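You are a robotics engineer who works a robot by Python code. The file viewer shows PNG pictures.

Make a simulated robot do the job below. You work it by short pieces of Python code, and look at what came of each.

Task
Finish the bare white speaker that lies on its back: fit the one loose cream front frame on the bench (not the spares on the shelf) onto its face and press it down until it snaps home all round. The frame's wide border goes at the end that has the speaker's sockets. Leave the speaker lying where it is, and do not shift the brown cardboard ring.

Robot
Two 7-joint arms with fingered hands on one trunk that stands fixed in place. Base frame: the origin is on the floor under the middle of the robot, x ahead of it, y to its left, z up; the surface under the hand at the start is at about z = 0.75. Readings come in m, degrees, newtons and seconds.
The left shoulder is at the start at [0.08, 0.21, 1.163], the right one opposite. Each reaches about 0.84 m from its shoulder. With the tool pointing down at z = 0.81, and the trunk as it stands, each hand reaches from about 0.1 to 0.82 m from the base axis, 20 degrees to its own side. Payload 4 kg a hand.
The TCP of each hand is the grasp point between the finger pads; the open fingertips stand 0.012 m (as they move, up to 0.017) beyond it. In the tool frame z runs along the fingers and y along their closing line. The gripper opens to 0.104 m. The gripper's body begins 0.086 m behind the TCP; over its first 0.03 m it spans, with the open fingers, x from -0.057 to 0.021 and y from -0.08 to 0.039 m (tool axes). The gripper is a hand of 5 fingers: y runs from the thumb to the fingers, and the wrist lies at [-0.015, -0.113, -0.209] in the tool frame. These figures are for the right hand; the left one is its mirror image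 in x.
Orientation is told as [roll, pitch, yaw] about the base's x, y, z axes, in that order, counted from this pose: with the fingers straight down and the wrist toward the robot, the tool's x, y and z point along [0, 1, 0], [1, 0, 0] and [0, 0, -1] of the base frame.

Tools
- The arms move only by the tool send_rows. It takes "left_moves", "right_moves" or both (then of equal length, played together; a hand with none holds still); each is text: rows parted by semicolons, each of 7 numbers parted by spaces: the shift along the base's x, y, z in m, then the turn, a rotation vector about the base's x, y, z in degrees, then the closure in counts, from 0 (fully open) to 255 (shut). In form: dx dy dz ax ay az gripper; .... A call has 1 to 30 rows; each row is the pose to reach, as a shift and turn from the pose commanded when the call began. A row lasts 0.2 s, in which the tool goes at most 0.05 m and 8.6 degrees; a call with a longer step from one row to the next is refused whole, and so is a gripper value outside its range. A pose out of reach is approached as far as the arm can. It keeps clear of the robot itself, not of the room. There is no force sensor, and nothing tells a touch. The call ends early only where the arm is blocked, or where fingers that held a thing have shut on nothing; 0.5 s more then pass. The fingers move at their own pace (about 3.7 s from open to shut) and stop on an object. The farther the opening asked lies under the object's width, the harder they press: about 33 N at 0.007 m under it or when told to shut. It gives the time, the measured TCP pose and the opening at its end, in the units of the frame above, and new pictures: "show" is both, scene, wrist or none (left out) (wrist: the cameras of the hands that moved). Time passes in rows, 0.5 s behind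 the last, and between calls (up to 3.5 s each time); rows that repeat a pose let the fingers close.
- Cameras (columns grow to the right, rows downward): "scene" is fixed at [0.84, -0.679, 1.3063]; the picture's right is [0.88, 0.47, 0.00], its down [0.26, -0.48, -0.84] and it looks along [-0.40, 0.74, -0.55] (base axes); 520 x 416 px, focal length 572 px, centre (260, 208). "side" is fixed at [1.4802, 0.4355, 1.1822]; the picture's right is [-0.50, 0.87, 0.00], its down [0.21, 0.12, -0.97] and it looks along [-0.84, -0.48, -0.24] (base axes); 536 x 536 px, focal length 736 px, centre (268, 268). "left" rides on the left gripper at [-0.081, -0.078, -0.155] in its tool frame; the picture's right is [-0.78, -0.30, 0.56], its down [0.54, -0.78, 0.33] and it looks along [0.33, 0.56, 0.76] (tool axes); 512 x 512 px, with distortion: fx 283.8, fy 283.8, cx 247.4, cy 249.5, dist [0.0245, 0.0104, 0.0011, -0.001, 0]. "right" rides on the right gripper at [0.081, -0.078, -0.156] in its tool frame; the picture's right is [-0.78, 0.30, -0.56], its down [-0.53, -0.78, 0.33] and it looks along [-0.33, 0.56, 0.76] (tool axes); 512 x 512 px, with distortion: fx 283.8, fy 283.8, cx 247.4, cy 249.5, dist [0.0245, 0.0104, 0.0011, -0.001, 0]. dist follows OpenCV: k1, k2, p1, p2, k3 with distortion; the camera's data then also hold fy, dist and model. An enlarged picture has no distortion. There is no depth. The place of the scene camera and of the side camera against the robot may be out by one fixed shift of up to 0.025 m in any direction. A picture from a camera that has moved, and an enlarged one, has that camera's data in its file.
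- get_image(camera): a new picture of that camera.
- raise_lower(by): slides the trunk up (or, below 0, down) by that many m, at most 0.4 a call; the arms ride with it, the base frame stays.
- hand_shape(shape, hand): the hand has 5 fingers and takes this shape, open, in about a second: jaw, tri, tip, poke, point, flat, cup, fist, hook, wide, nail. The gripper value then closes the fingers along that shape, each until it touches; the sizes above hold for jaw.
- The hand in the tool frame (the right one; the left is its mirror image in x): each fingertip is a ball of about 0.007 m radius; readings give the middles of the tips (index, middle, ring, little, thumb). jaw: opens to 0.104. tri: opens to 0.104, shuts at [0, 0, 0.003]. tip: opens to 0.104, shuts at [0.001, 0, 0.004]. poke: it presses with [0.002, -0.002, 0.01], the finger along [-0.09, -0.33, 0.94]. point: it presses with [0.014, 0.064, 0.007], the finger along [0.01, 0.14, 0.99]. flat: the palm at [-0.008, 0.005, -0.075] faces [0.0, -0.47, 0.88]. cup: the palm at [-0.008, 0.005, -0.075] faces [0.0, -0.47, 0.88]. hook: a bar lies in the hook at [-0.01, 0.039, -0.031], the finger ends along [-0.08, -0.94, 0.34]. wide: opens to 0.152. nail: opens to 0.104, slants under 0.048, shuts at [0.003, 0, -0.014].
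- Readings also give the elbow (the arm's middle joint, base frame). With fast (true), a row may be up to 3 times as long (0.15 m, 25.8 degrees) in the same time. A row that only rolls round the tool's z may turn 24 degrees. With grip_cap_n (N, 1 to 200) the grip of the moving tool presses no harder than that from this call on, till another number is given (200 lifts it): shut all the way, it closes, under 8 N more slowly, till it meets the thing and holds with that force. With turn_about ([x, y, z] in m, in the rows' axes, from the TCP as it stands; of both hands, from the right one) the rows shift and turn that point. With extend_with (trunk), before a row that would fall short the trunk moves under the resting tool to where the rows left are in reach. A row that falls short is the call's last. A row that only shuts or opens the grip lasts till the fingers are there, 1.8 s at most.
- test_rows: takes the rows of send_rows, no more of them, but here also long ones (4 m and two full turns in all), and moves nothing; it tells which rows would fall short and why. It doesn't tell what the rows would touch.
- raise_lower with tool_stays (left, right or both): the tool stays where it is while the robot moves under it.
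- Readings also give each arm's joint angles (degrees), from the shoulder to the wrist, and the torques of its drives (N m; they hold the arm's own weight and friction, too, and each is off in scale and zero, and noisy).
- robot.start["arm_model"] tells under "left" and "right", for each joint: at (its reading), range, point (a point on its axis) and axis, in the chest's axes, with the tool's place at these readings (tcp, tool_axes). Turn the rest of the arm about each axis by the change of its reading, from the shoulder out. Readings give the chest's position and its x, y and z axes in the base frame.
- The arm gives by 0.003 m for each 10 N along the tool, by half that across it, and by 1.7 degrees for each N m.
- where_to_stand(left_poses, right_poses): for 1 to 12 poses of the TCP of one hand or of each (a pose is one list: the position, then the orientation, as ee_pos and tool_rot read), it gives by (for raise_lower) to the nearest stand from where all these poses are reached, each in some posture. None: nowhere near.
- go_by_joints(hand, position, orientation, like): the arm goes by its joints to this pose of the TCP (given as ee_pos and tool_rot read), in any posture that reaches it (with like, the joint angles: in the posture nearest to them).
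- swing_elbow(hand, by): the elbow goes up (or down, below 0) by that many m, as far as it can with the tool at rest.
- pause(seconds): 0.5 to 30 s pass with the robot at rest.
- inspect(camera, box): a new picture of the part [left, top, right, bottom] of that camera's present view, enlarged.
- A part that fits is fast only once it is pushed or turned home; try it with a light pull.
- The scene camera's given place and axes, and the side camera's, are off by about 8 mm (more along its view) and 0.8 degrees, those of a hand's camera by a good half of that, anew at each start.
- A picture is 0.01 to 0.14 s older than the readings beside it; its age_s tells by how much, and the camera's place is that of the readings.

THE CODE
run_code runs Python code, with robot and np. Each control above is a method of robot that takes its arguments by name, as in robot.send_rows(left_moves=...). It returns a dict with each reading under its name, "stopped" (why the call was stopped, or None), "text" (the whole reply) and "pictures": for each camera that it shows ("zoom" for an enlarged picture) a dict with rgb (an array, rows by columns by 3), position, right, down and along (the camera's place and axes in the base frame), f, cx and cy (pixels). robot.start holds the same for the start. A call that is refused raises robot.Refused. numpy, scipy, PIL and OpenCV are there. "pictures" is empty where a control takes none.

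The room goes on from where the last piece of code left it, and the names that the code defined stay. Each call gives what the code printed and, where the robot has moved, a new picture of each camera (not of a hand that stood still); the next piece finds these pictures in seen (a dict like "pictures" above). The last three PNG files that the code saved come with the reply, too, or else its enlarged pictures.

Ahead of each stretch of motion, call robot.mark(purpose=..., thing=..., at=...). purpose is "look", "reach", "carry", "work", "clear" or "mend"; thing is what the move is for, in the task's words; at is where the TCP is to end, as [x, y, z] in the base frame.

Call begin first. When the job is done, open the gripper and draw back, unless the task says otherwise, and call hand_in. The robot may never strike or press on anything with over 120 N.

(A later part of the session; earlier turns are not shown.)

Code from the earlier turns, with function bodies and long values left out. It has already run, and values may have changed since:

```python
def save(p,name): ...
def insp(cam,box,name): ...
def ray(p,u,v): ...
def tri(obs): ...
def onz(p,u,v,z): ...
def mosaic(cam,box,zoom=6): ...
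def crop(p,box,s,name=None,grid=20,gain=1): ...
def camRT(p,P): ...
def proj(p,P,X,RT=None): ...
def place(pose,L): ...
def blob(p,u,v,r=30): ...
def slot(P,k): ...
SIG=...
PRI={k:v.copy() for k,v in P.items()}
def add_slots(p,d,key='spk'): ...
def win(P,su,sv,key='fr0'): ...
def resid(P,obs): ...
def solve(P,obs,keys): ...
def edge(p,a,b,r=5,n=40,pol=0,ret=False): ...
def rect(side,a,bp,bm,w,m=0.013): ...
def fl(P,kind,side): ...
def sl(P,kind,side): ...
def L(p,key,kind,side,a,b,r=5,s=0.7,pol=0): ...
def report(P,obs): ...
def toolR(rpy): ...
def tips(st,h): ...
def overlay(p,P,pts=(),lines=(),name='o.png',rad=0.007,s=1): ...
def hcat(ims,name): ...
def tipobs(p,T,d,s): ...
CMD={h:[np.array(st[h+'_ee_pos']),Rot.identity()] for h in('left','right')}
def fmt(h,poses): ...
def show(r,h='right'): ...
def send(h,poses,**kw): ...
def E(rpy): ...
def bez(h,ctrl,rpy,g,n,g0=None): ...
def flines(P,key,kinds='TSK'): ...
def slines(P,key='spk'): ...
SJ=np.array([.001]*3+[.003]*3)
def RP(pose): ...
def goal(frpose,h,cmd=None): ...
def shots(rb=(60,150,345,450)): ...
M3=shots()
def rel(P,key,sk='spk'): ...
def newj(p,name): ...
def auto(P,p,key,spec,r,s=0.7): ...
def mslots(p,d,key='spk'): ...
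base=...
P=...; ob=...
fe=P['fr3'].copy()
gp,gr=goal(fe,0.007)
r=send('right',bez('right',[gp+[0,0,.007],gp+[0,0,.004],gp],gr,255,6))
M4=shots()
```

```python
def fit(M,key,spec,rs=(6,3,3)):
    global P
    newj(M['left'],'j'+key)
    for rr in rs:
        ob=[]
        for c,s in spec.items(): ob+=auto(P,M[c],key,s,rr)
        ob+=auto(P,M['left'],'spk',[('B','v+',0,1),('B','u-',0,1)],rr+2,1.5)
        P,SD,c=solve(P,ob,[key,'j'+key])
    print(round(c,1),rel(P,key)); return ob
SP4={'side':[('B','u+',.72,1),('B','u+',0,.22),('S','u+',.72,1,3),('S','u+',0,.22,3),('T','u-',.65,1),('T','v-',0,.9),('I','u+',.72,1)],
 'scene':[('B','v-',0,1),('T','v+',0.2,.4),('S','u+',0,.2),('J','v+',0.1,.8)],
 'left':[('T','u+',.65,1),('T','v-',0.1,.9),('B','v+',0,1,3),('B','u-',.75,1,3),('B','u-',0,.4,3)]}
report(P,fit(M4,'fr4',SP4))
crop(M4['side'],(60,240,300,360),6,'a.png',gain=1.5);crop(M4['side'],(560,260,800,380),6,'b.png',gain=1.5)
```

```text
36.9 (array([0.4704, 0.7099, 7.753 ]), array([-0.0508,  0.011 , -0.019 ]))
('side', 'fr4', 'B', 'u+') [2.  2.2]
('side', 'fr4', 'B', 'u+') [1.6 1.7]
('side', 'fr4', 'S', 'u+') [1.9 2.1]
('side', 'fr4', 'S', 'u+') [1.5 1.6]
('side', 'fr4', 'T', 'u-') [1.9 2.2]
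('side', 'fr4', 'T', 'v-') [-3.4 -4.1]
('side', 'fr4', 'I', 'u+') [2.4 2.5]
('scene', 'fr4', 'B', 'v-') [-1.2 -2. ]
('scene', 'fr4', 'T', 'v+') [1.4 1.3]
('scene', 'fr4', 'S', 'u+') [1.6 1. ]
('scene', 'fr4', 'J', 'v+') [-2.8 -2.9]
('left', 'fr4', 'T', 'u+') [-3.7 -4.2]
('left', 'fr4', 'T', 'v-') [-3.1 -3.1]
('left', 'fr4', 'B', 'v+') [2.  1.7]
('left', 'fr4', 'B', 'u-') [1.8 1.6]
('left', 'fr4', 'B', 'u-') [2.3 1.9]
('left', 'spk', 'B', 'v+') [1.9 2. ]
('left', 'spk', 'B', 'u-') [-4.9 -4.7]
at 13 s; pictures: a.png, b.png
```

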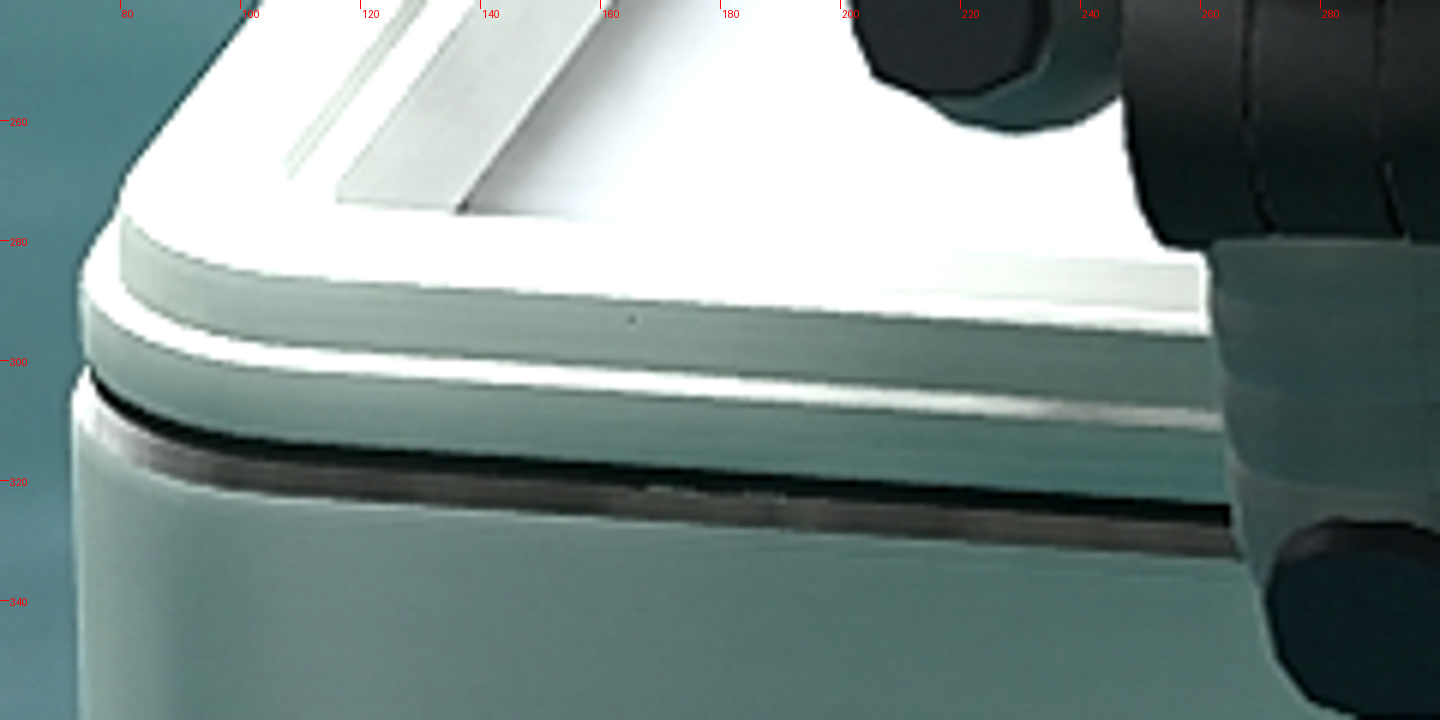

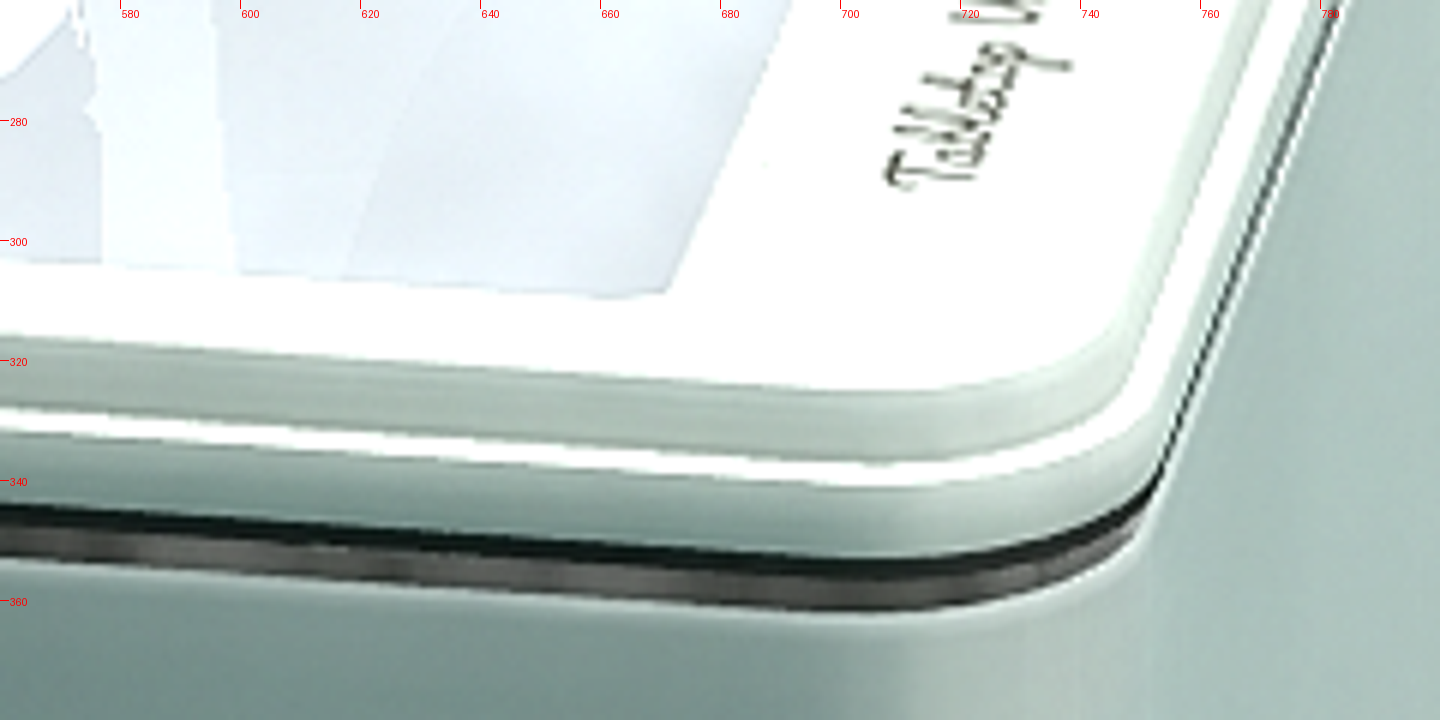

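```python
def S(u,v,z): 
    X=place(P['spk'],[u,v,0])[0]; X[2]=z; return X
RS=E([0,0,np.degrees(P['spk'][3])+.1])
p0,r0=CMD['right']; tgt=S(0.0008,.036,.835)
robot.mark(purpose='reach',thing='front frame, borders at the wide end',at=[float(x) for x in tgt])
ps=[(p0,r0,58)]
b=bez('right',[p0+[0,0,.025],p0+[0,0,.034],tgt+[0,0,.004],tgt],RS,58,9)
ps+=[(p,r_,58 if p[2]<.83 else 114) for p,r_,g in b]
print([(np.round(p,4),g) for p,_,g in ps])
r=send('right',ps); r5=r; T5=tips(r,'right')
def loc(T): return RP(P['spk']).inv().apply(T-P['spk'][:3])*1000
print(loc(T5))
M5=shots()
for k in('side','right','scene'): overlay(M5[k],P,T5,[],name=k+'.png')
```

```text
[(array([ 0.7077, -0.0441,  0.8085]), 58), (array([ 0.7077, -0.0441,  0.8118]), 58), (array([ 0.7076, -0.0439,  0.8196]), 58), (array([ 0.707 , -0.0426,  0.8283]), 58), (array([ 0.7054, -0.0386,  0.8348]), 114), (array([ 0.7025, -0.0318,  0.8379]), 114), (array([ 0.6993, -0.0241,  0.8382]), 114), (array([ 0.697 , -0.0187,  0.8369]), 114), (array([ 0.6962, -0.0167,  0.8355]), 114), (array([ 0.6961, -0.0165,  0.835 ]), 114)]
t 15.7 stopped None cmd [ 0.6961 -0.0165  0.835 ] [ 0.      0.     20.0424]
  ee_pos [0.6954, -0.015, 0.8354]
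  tool_rot [-0.2, 0.2, 20.3]
  finger_gap 0.0829
  fingertips [[0.006, 0.0491, 0.0033], [-0.0107, 0.0495, 0.0032], [-0.0281, 0.0504, 0.0], [-0.0428, 0.0504, -0.0146], [-0.0004, -0.0495, 0.0032]]
  joint angles [-10.8, 56.5, -12.9, 43.3, 11.0, -62.1, -0.6]
  joint torques [0.87, 20.34, 0.5, 5.72, 0.13, 0.86, -0.17]
  chest [0.0022, 0.0006, 1.1632]
[[ 49.7175  43.9141  26.9128]
 [ 50.2223  27.2174  27.067 ]
 [ 51.2418   9.8342  30.3219]
 [ 51.3828  -4.8165  44.9707]
 [-48.8396  36.8992  27.3675]]
at 16 s; pictures: scene, right, side, side.png, right.png, scene.png
```

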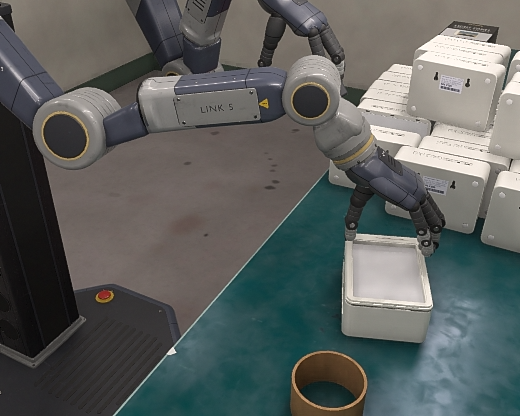

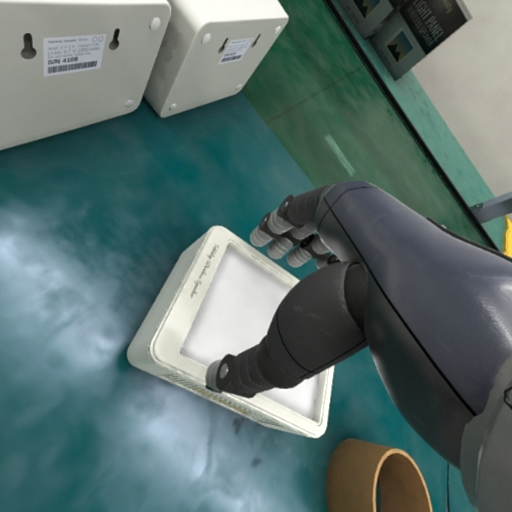

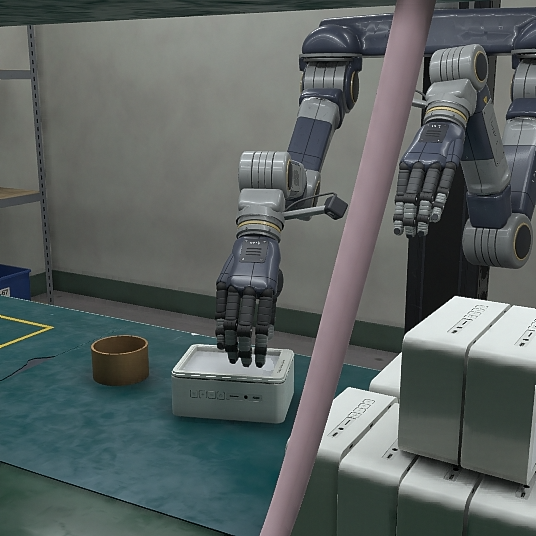

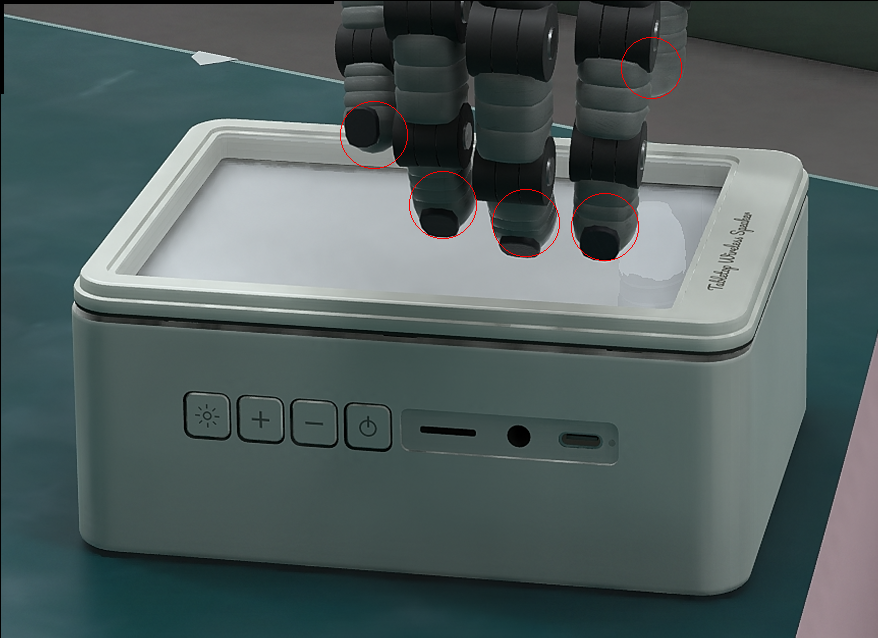

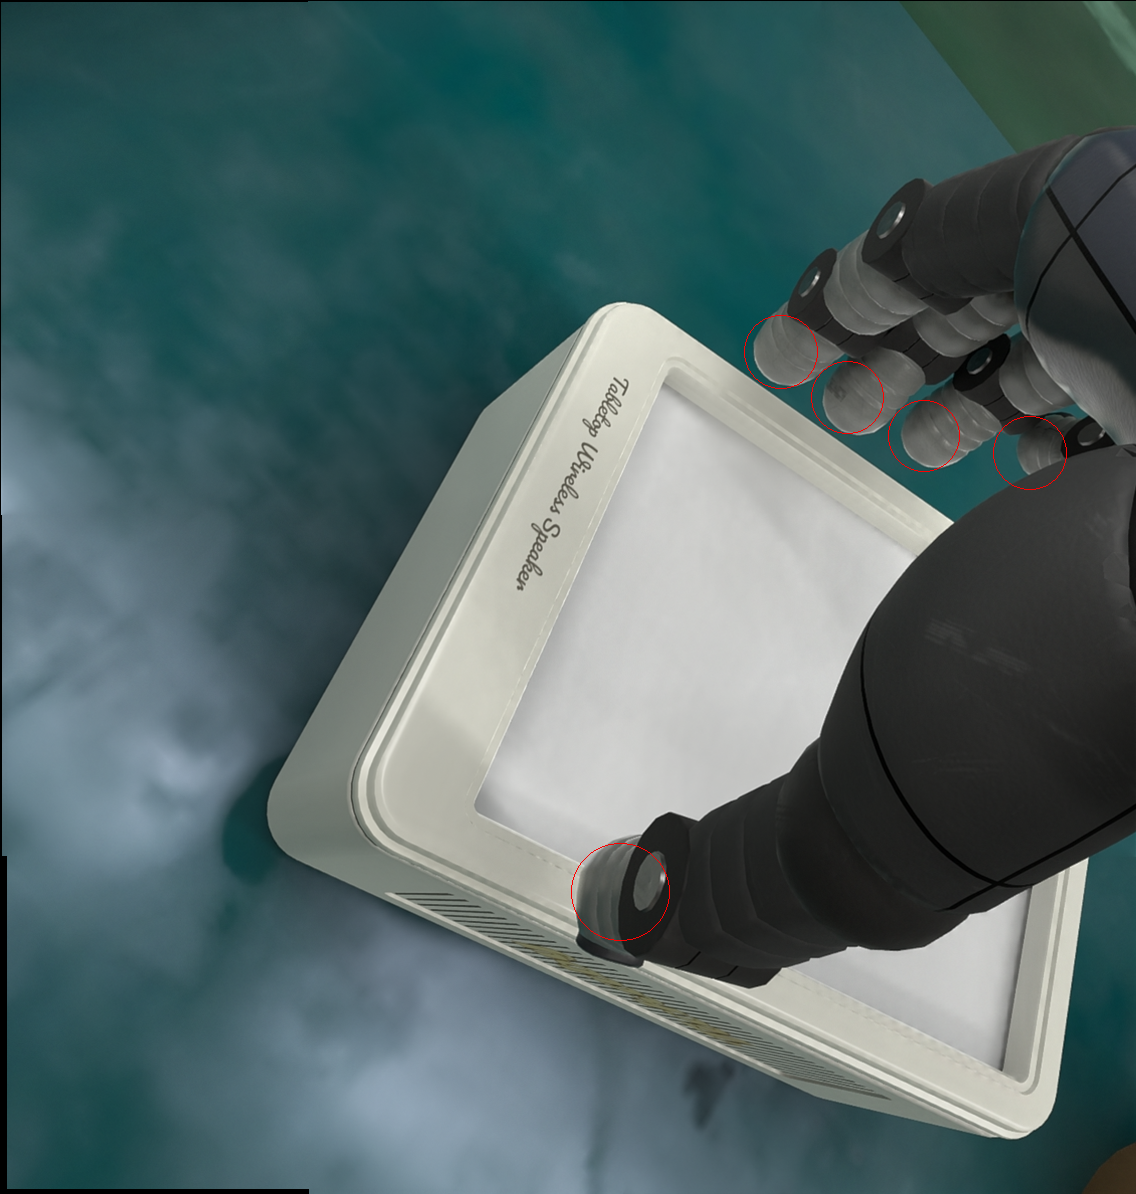

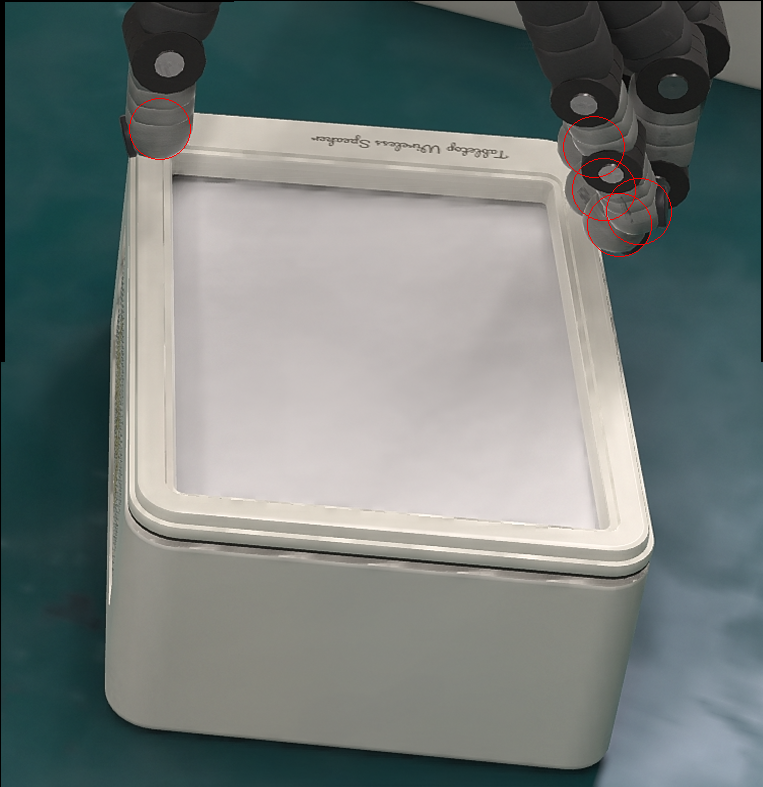

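```python
SP5={'side':[('B','u+',.5,1),('B','u+',0,.5),('S','u+',0,1,3),('T','u-',0,.25),('T','u-',.92,1),('T','v-',0,1),('I','u+',.1,1)],
 'scene':[('B','v-',0,1),('T','v+',0.15,.8),('S','u+',0,.4),('J','v+',0.1,.8)],
 'left':[('B','v+',0,1,3),('B','u-',0,.5,3)]}
P['fr5']=P['fr4'].copy(); ob=fit(M5,'fr5',SP5)
tgt=S(0.0003,.036,.8100)
robot.mark(purpose='work',thing='press the front frame home at its wide end',at=[float(x) for x in tgt])
ps=[(S(0.0003,.036,z),RS,120) for z in(.831,.826,.822,.818,.815,.812,.810)]
r=send('right',ps,grip_cap_n=200); r6=r; T6=tips(r,'right'); print(loc(T6))
M6=shots()
for k in('side','left','scene'): overlay(M6[k],P,[],[],name=k+'.png',s=1.5)
```

```text
20.8 (array([0.1231, 0.7578, 7.8299]), array([-0.0223,  0.0738,  0.1541]))
t 17.6 stopped None cmd [ 0.6956 -0.0167  0.81  ] [ 0.      0.     20.0424]
  ee_pos [0.6977, -0.013, 0.8229]
  tool_rot [-0.3, -0.7, 20.0]
  finger_gap 0.0796
  fingertips [[0.0059, 0.0458, 0.0036], [-0.0108, 0.0462, 0.0031], [-0.0276, 0.0481, -0.0005], [-0.043, 0.0496, -0.0153], [-0.0004, -0.0495, 0.0032]]
  joint angles [-11.0, 56.0, -12.8, 40.9, 10.9, -58.4, -0.9]
  joint torques [0.72, 6.4, -0.91, -0.02, -0.39, -0.55, -0.14]
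  chest [0.001, 0.0007, 1.1623]
[[ 49.3483  44.6441  14.8341]
 [ 49.7578  27.9473  15.4237]
 [ 51.6291  11.1676  19.1321]
 [ 52.961   -4.1557  34.0275]
 [-45.9434  38.2506  14.0915]]
at 18 s; pictures: scene, right, side, side.png, left.png, scene.png
```

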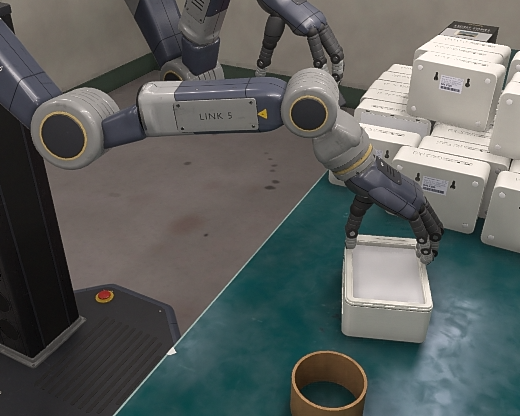

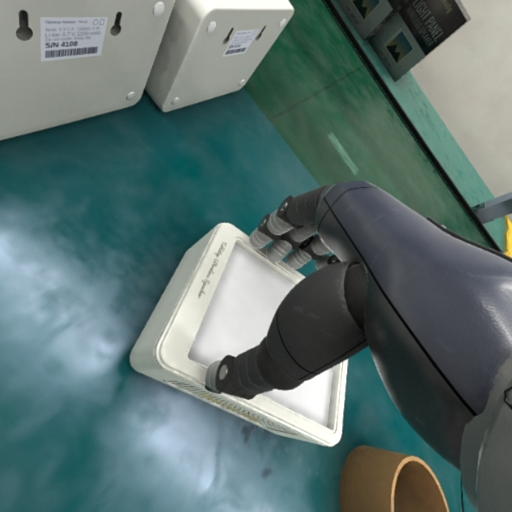

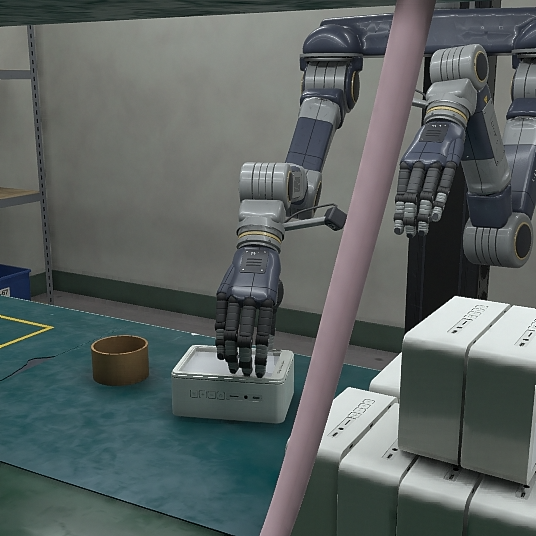

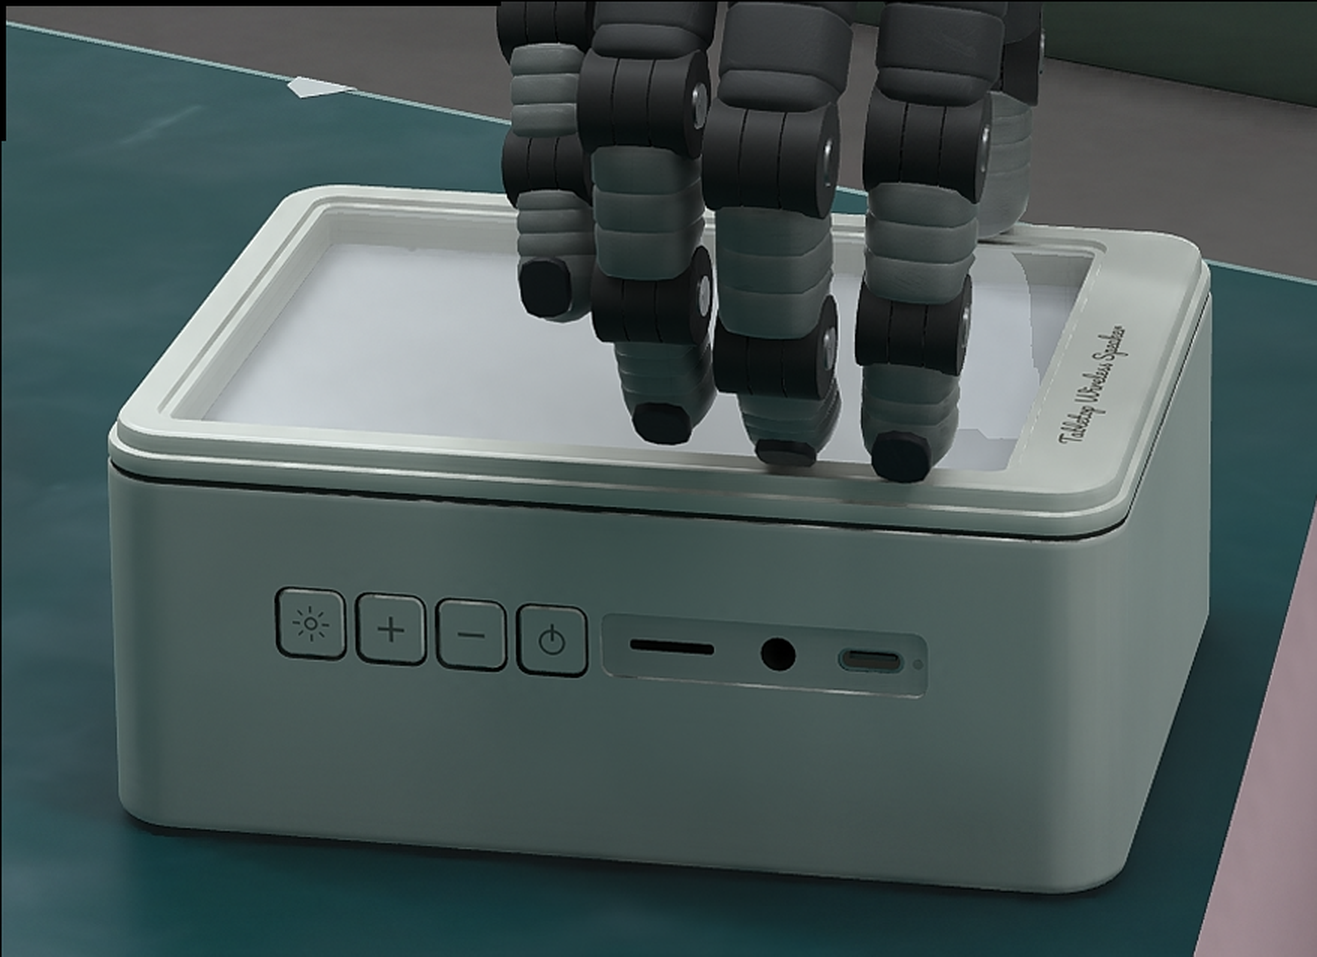

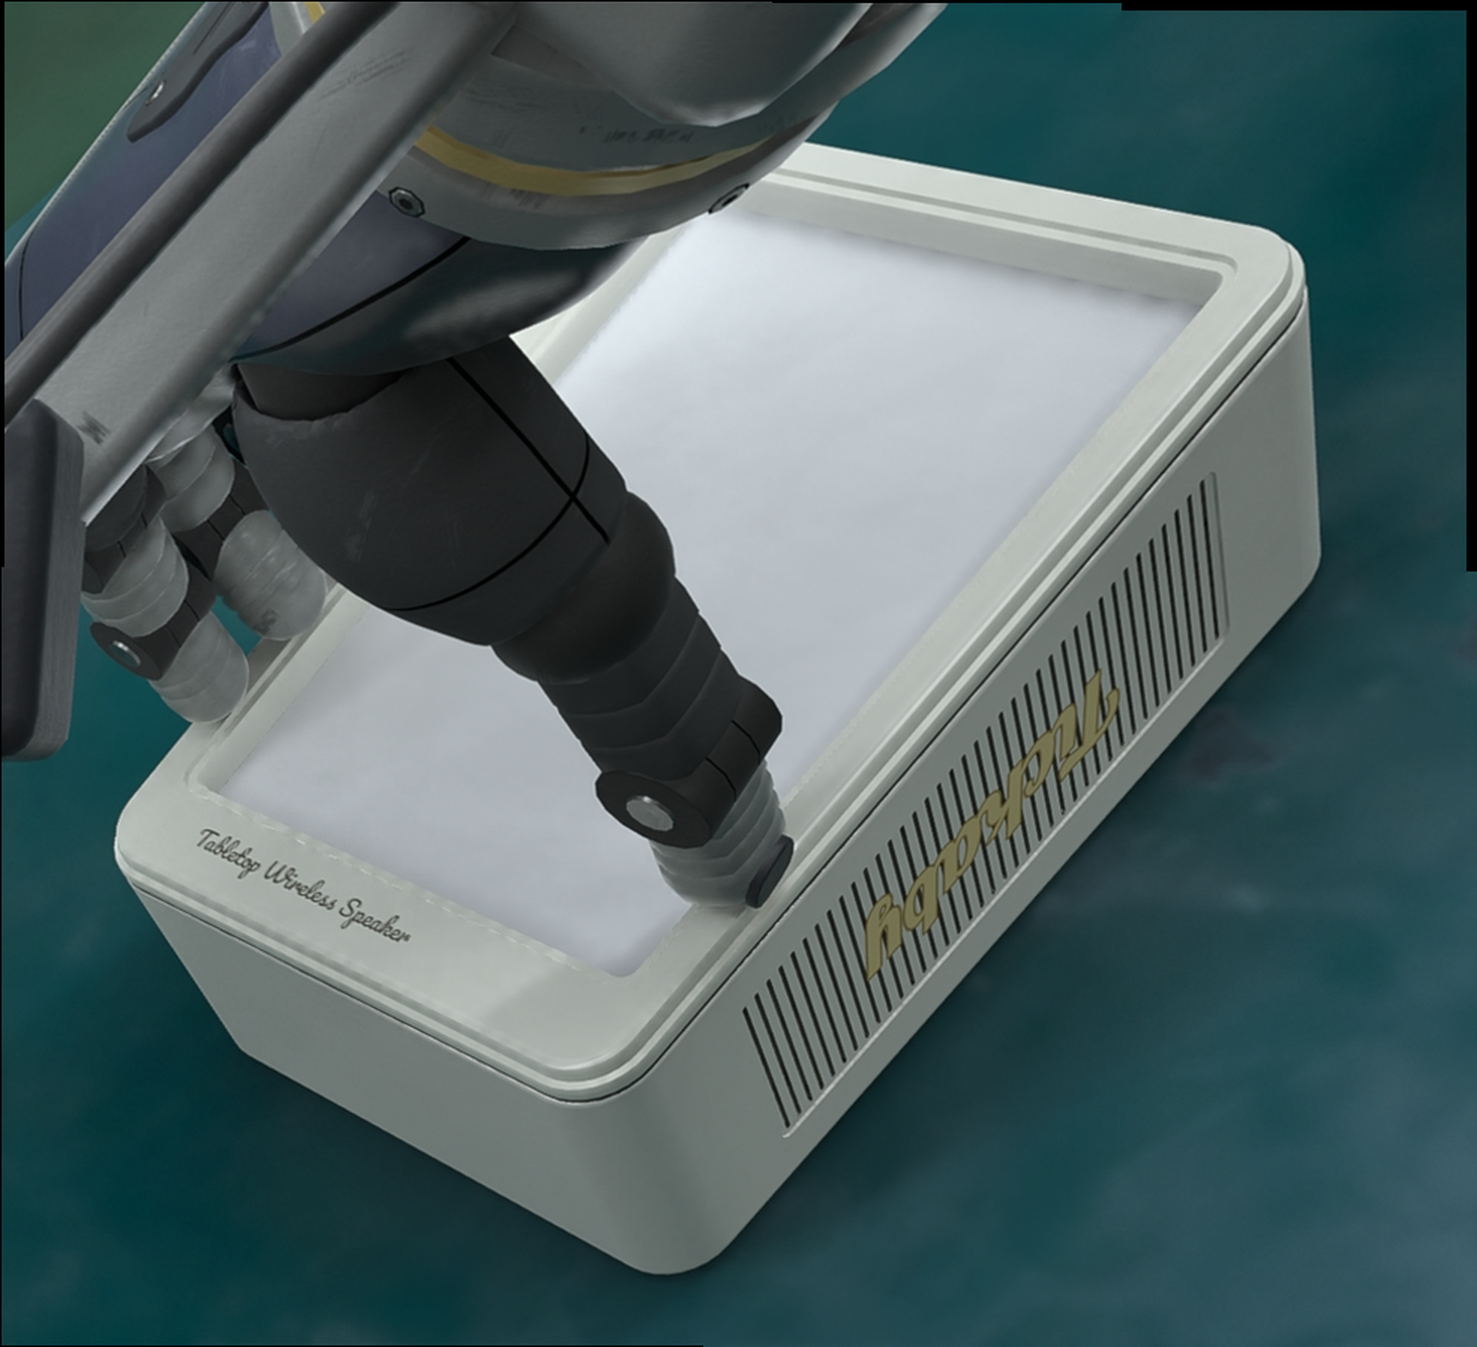

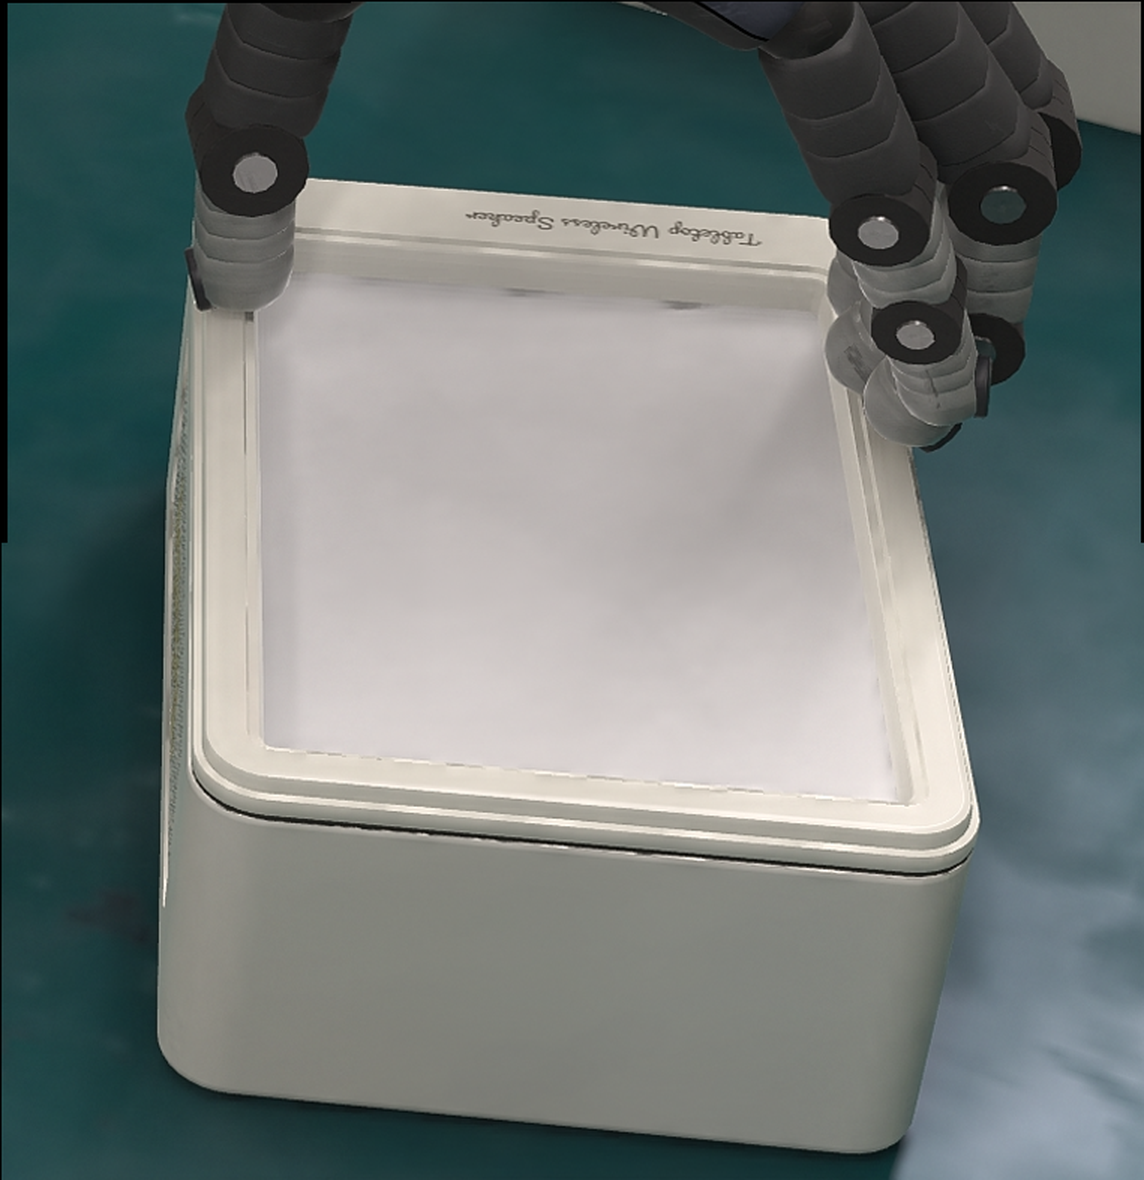

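```python
SP6=dict(SP5); SP6['side']=[('B','u+',.5,1),('B','u+',0,.5),('S','u+',0,1,3),('T','u-',0,.25),('T','u-',.92,1),('T','v-',0,1),('I','u+',.1,.5)]
P['fr6']=P['spk']+np.array([0,0,.0066,0,0,0]); ob=fit(M6,'fr6',SP6)
tgt=S(-0.0003,-.038,.8085)
robot.mark(purpose='work',thing='press the front frame home at its narrow end',at=[float(x) for x in tgt])
path=[(.036,.816),(.036,.825),(.030,.832),(.012,.835),(-.014,.835),(-.032,.833),(-.038,.828),(-.038,.823),(-.038,.818),(-.038,.814),(-.038,.811),(-.038,.8085)]
ps=[(S(0.0003 if v>0 else -.0003,v,z),RS,120) for v,z in path]
r=send('right',ps); r7=r; T7=tips(r,'right'); print(loc(T7))
M7=shots()
for k in('side','left','scene'): overlay(M7[k],P,[],[],name=k+'.png',s=1.5)
```

```text
28.4 (array([0.1055, 0.2632, 6.6569]), array([-0.0522,  0.0901,  0.201 ]))
t 20.5 stopped None cmd [ 0.7203 -0.0864  0.8085] [ 0.      0.     20.0424]
  ee_pos [0.7226, -0.0858, 0.8206]
  tool_rot [-0.1, -0.8, 19.9]
  finger_gap 0.0807
  fingertips [[0.0059, 0.0458, 0.0036], [-0.0108, 0.0462, 0.0031], [-0.0276, 0.0481, -0.0005], [-0.043, 0.0496, -0.0153], [-0.0004, -0.0495, 0.0032]]
  joint angles [-4.3, 58.6, -10.1, 35.7, 15.8, -56.6, -11.8]
  joint torques [0.76, 5.92, -0.94, -1.66, -0.51, -0.83, -0.25]
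  chest [0.0009, 0.0008, 1.1624]
[[ 47.9405 -32.3503  12.6222]
 [ 48.3206 -49.0498  13.1542]
 [ 50.1569 -65.8454  16.8073]
 [ 51.4368 -81.2229  31.6513]
 [-47.3605 -38.5789  11.6913]]
at 20 s; pictures: scene, right, side, side.png, left.png, scene.png
```

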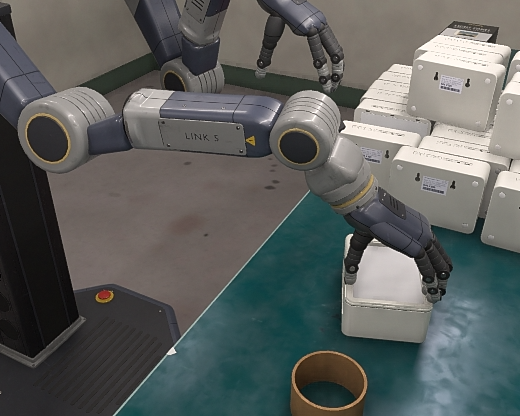

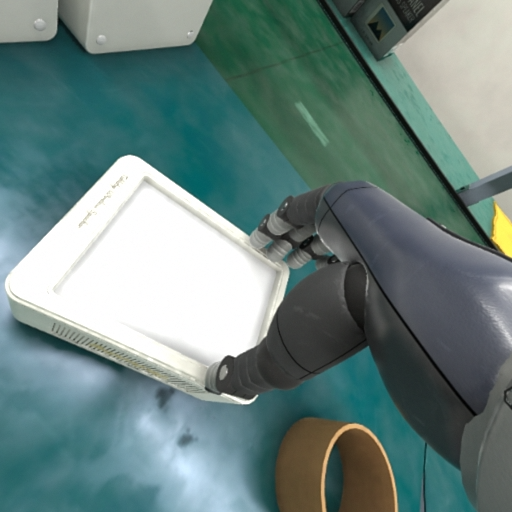

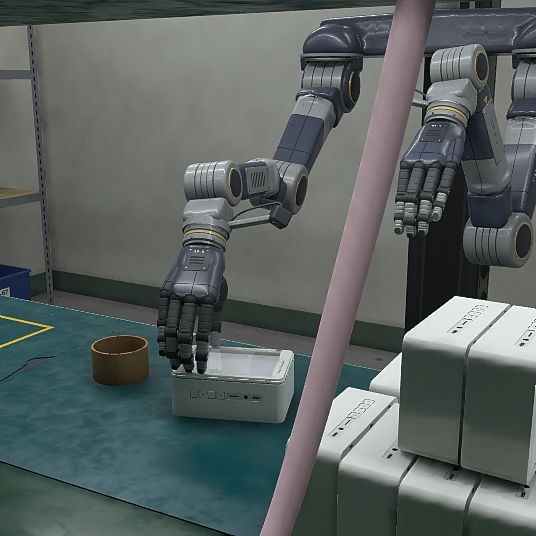

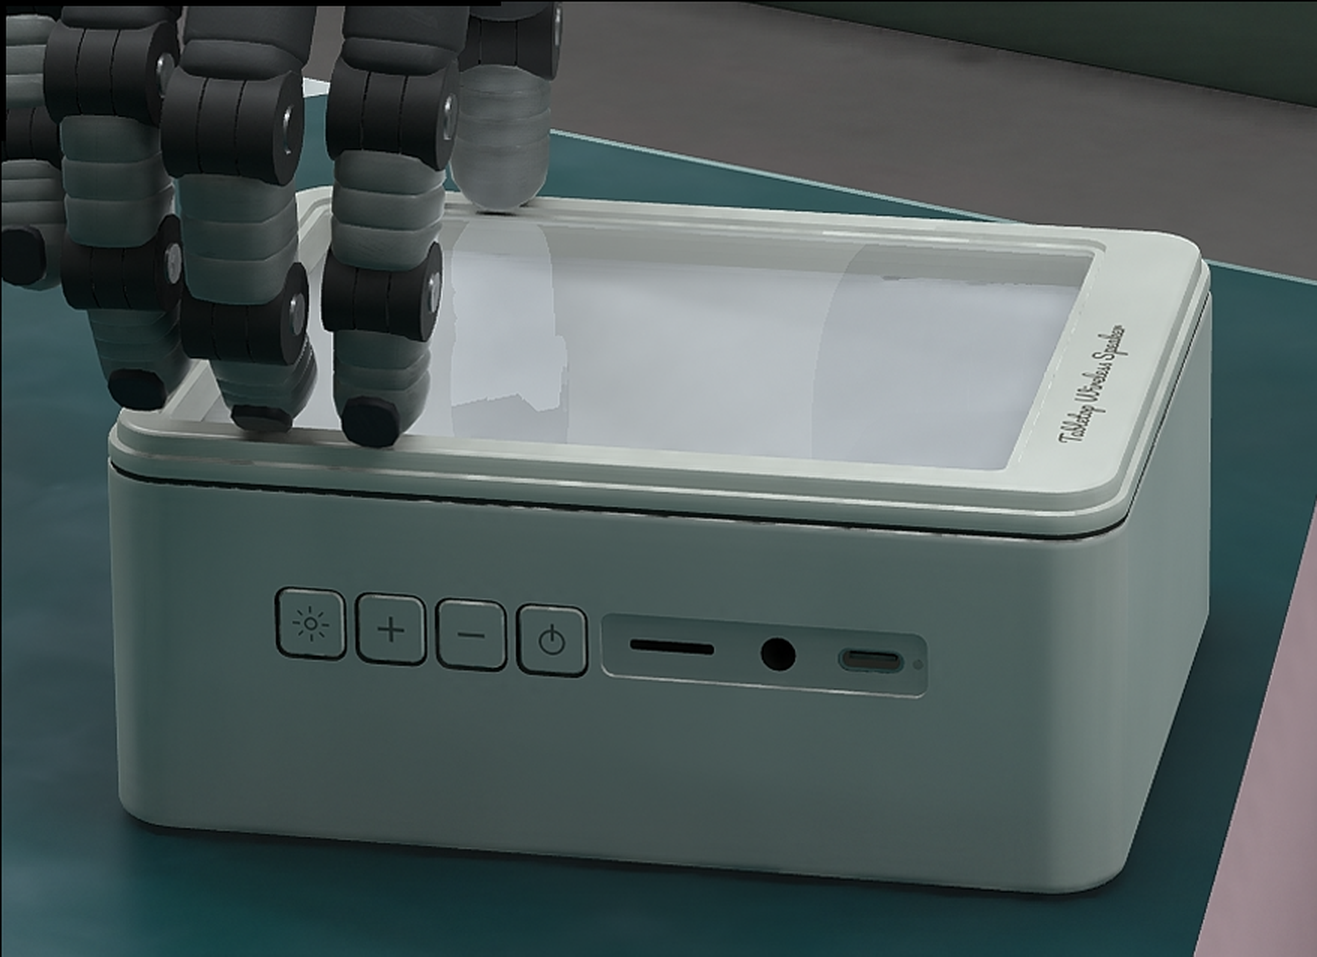

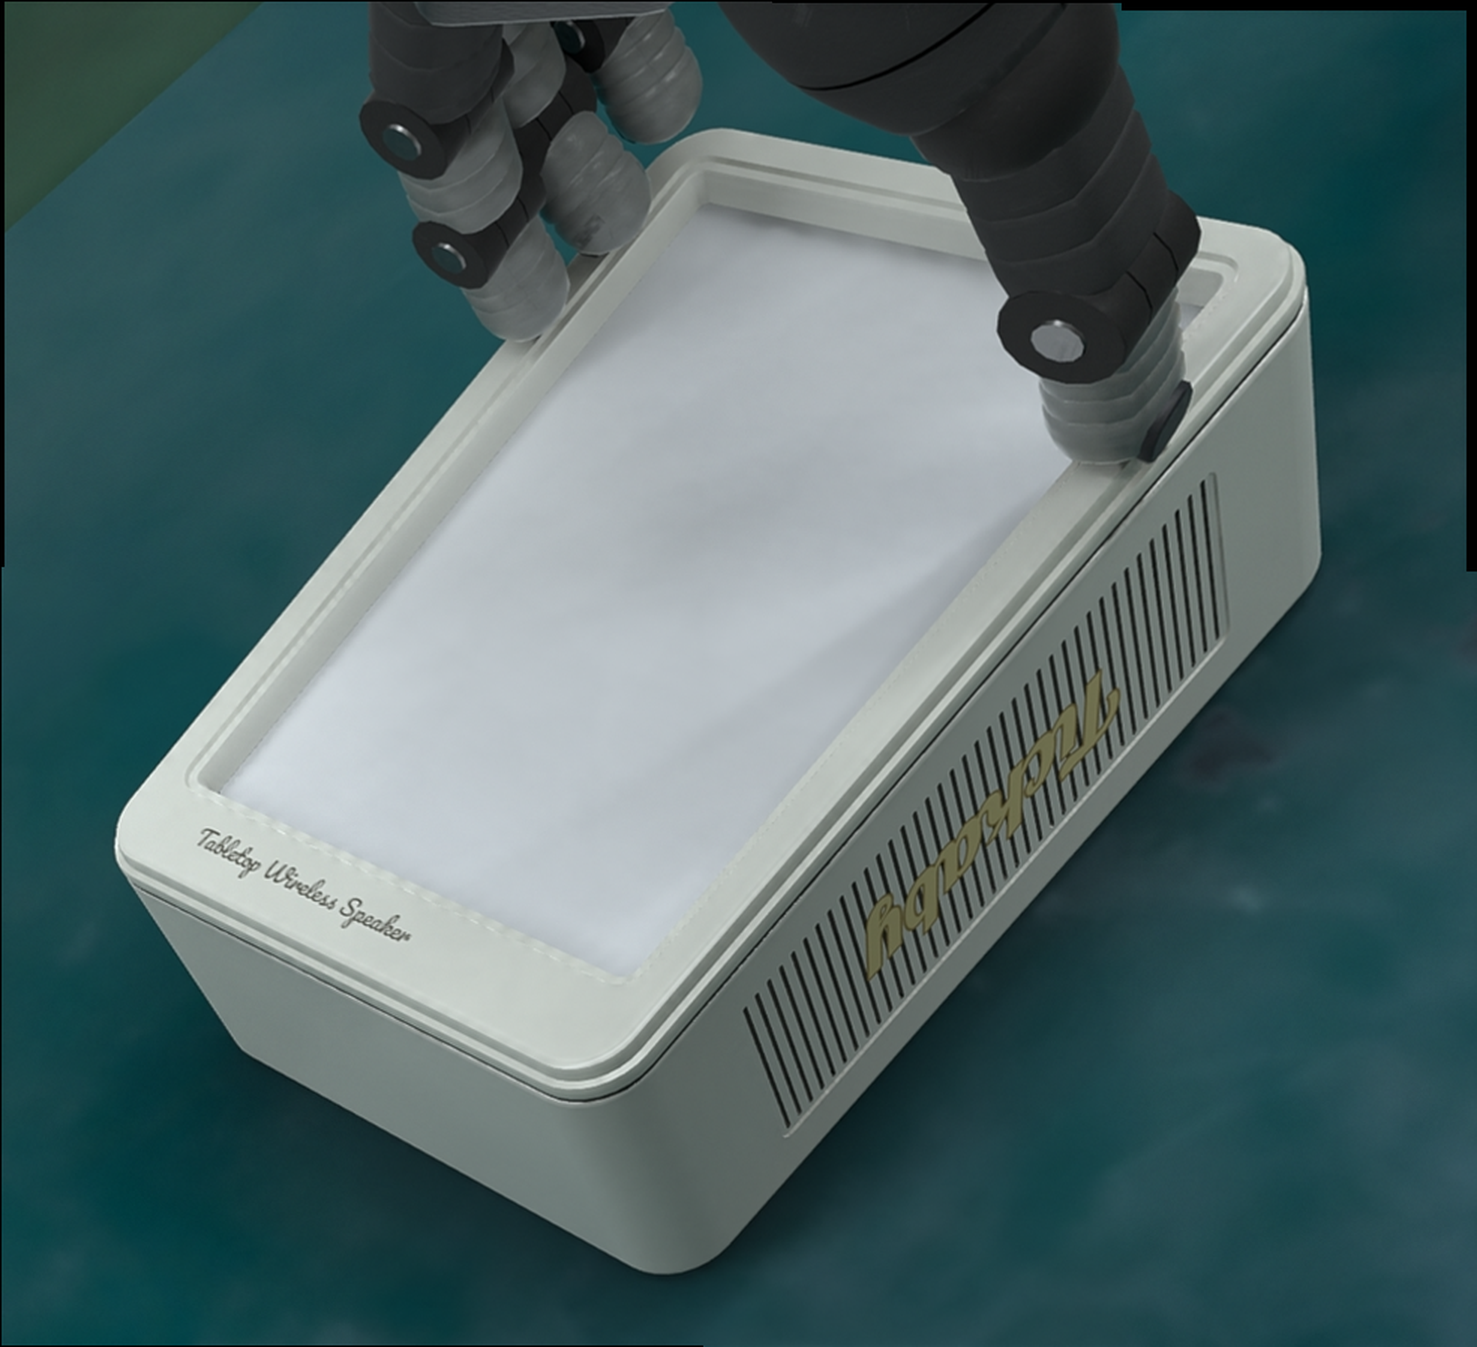

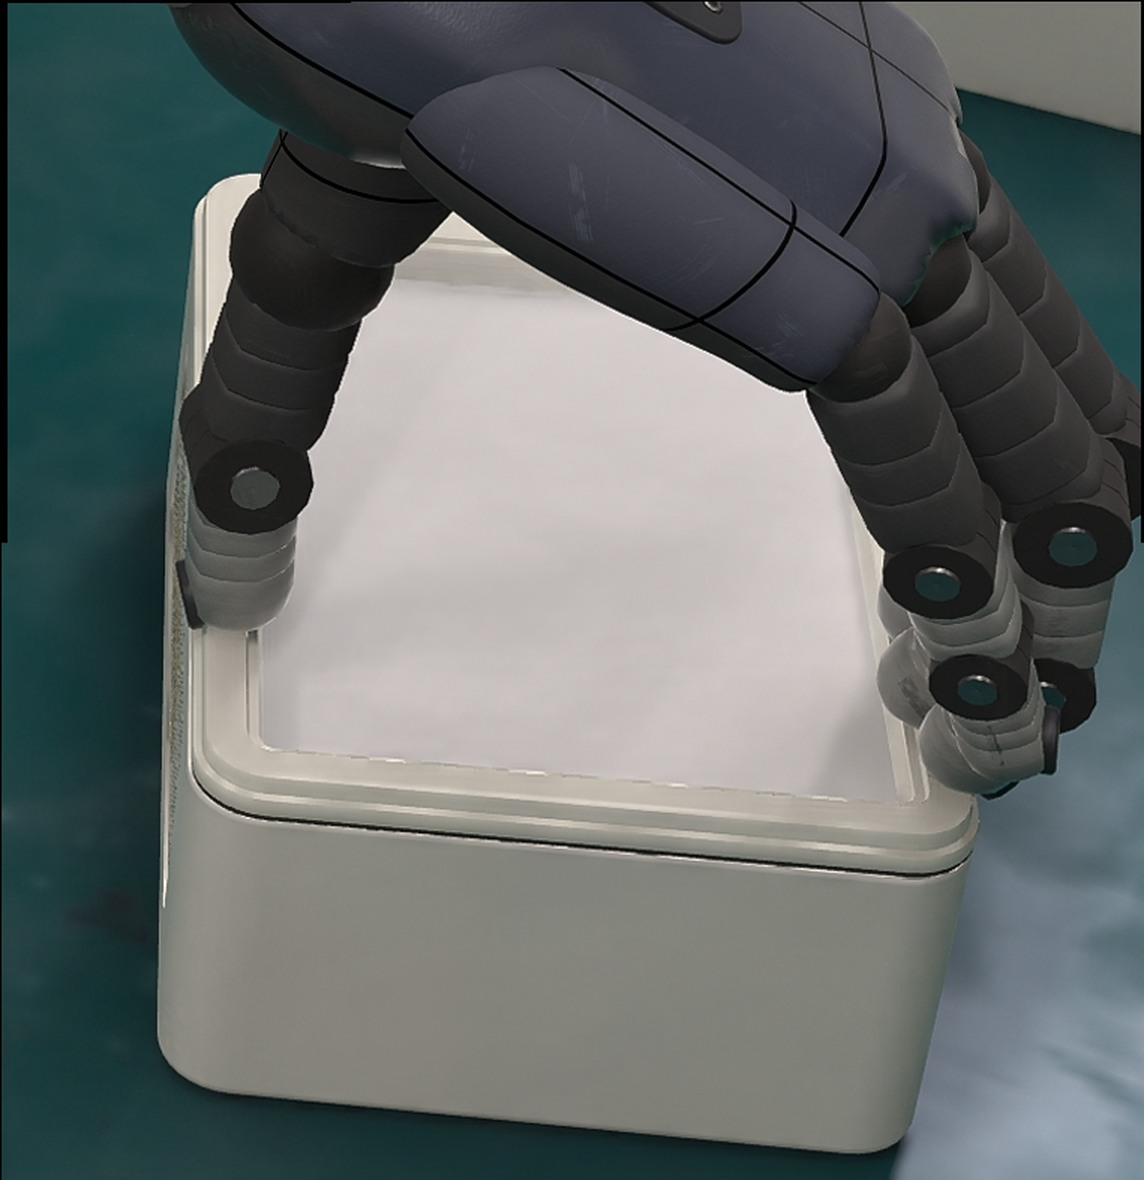

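```python
tgt=S(.0015,.005,.8122)
robot.mark(purpose='reach',thing='front frame edges, for a light test pull',at=[float(x) for x in tgt])
path=[(-.0003,-.038,.815,120),(-.0003,-.038,.824,120),(0,-.036,.831,120),(.0003,-.029,.835,58),(.0007,-.019,.836,58),(.001,-.008,.836,58),(.0015,.0,.835,58),(.0015,.004,.832,58),(.0015,.005,.828,58),(.0015,.005,.823,58),(.0015,.005,.817,58),(.0015,.005,.8122,58)]
ps=[(S(u,v,z),RS,g) for u,v,z,g in path]
r=send('right',ps); r8=r; T8=tips(r,'right'); print(loc(T8))
M8=shots()
P['fr8']=P['fr6'].copy(); ob=fit(M8,'fr8',SP4)
for k in('side','left','scene'): overlay(M8[k],P,[],[],name=k+'.png')
```

```text
t 23.2 stopped None cmd [ 0.7073 -0.0454  0.8122] [ 0.      0.     20.0424]
  ee_pos [0.7063, -0.0441, 0.8125]
  tool_rot [0.2, 0.0, 20.3]
  finger_gap 0.114
  fingertips [[0.0058, 0.0615, 0.0021], [-0.0109, 0.0662, 0.0007], [-0.0275, 0.0662, -0.0037], [-0.0429, 0.0635, -0.0242], [0.0004, -0.0657, -0.0019]]
  joint angles [-8.3, 56.1, -11.3, 39.2, 12.9, -57.8, -5.6]
  joint torques [0.85, 20.04, 0.35, 5.58, 0.19, 0.89, -0.07]
  chest [0.0033, 0.0011, 1.1622]
[[ 62.4537  12.7411   5.4217]
 [ 67.2578  -3.9342   6.7612]
 [ 67.361  -20.5498  11.1006]
 [ 64.7554 -36.0411  31.544 ]
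 [-64.7104   6.5327   9.3881]]
12.8 (array([-0.0082,  0.3814,  6.585 ]), array([-0.048 ,  0.0312,  0.2315]))
at 23 s; pictures: scene, right, side, side.png, left.png, scene.png
```

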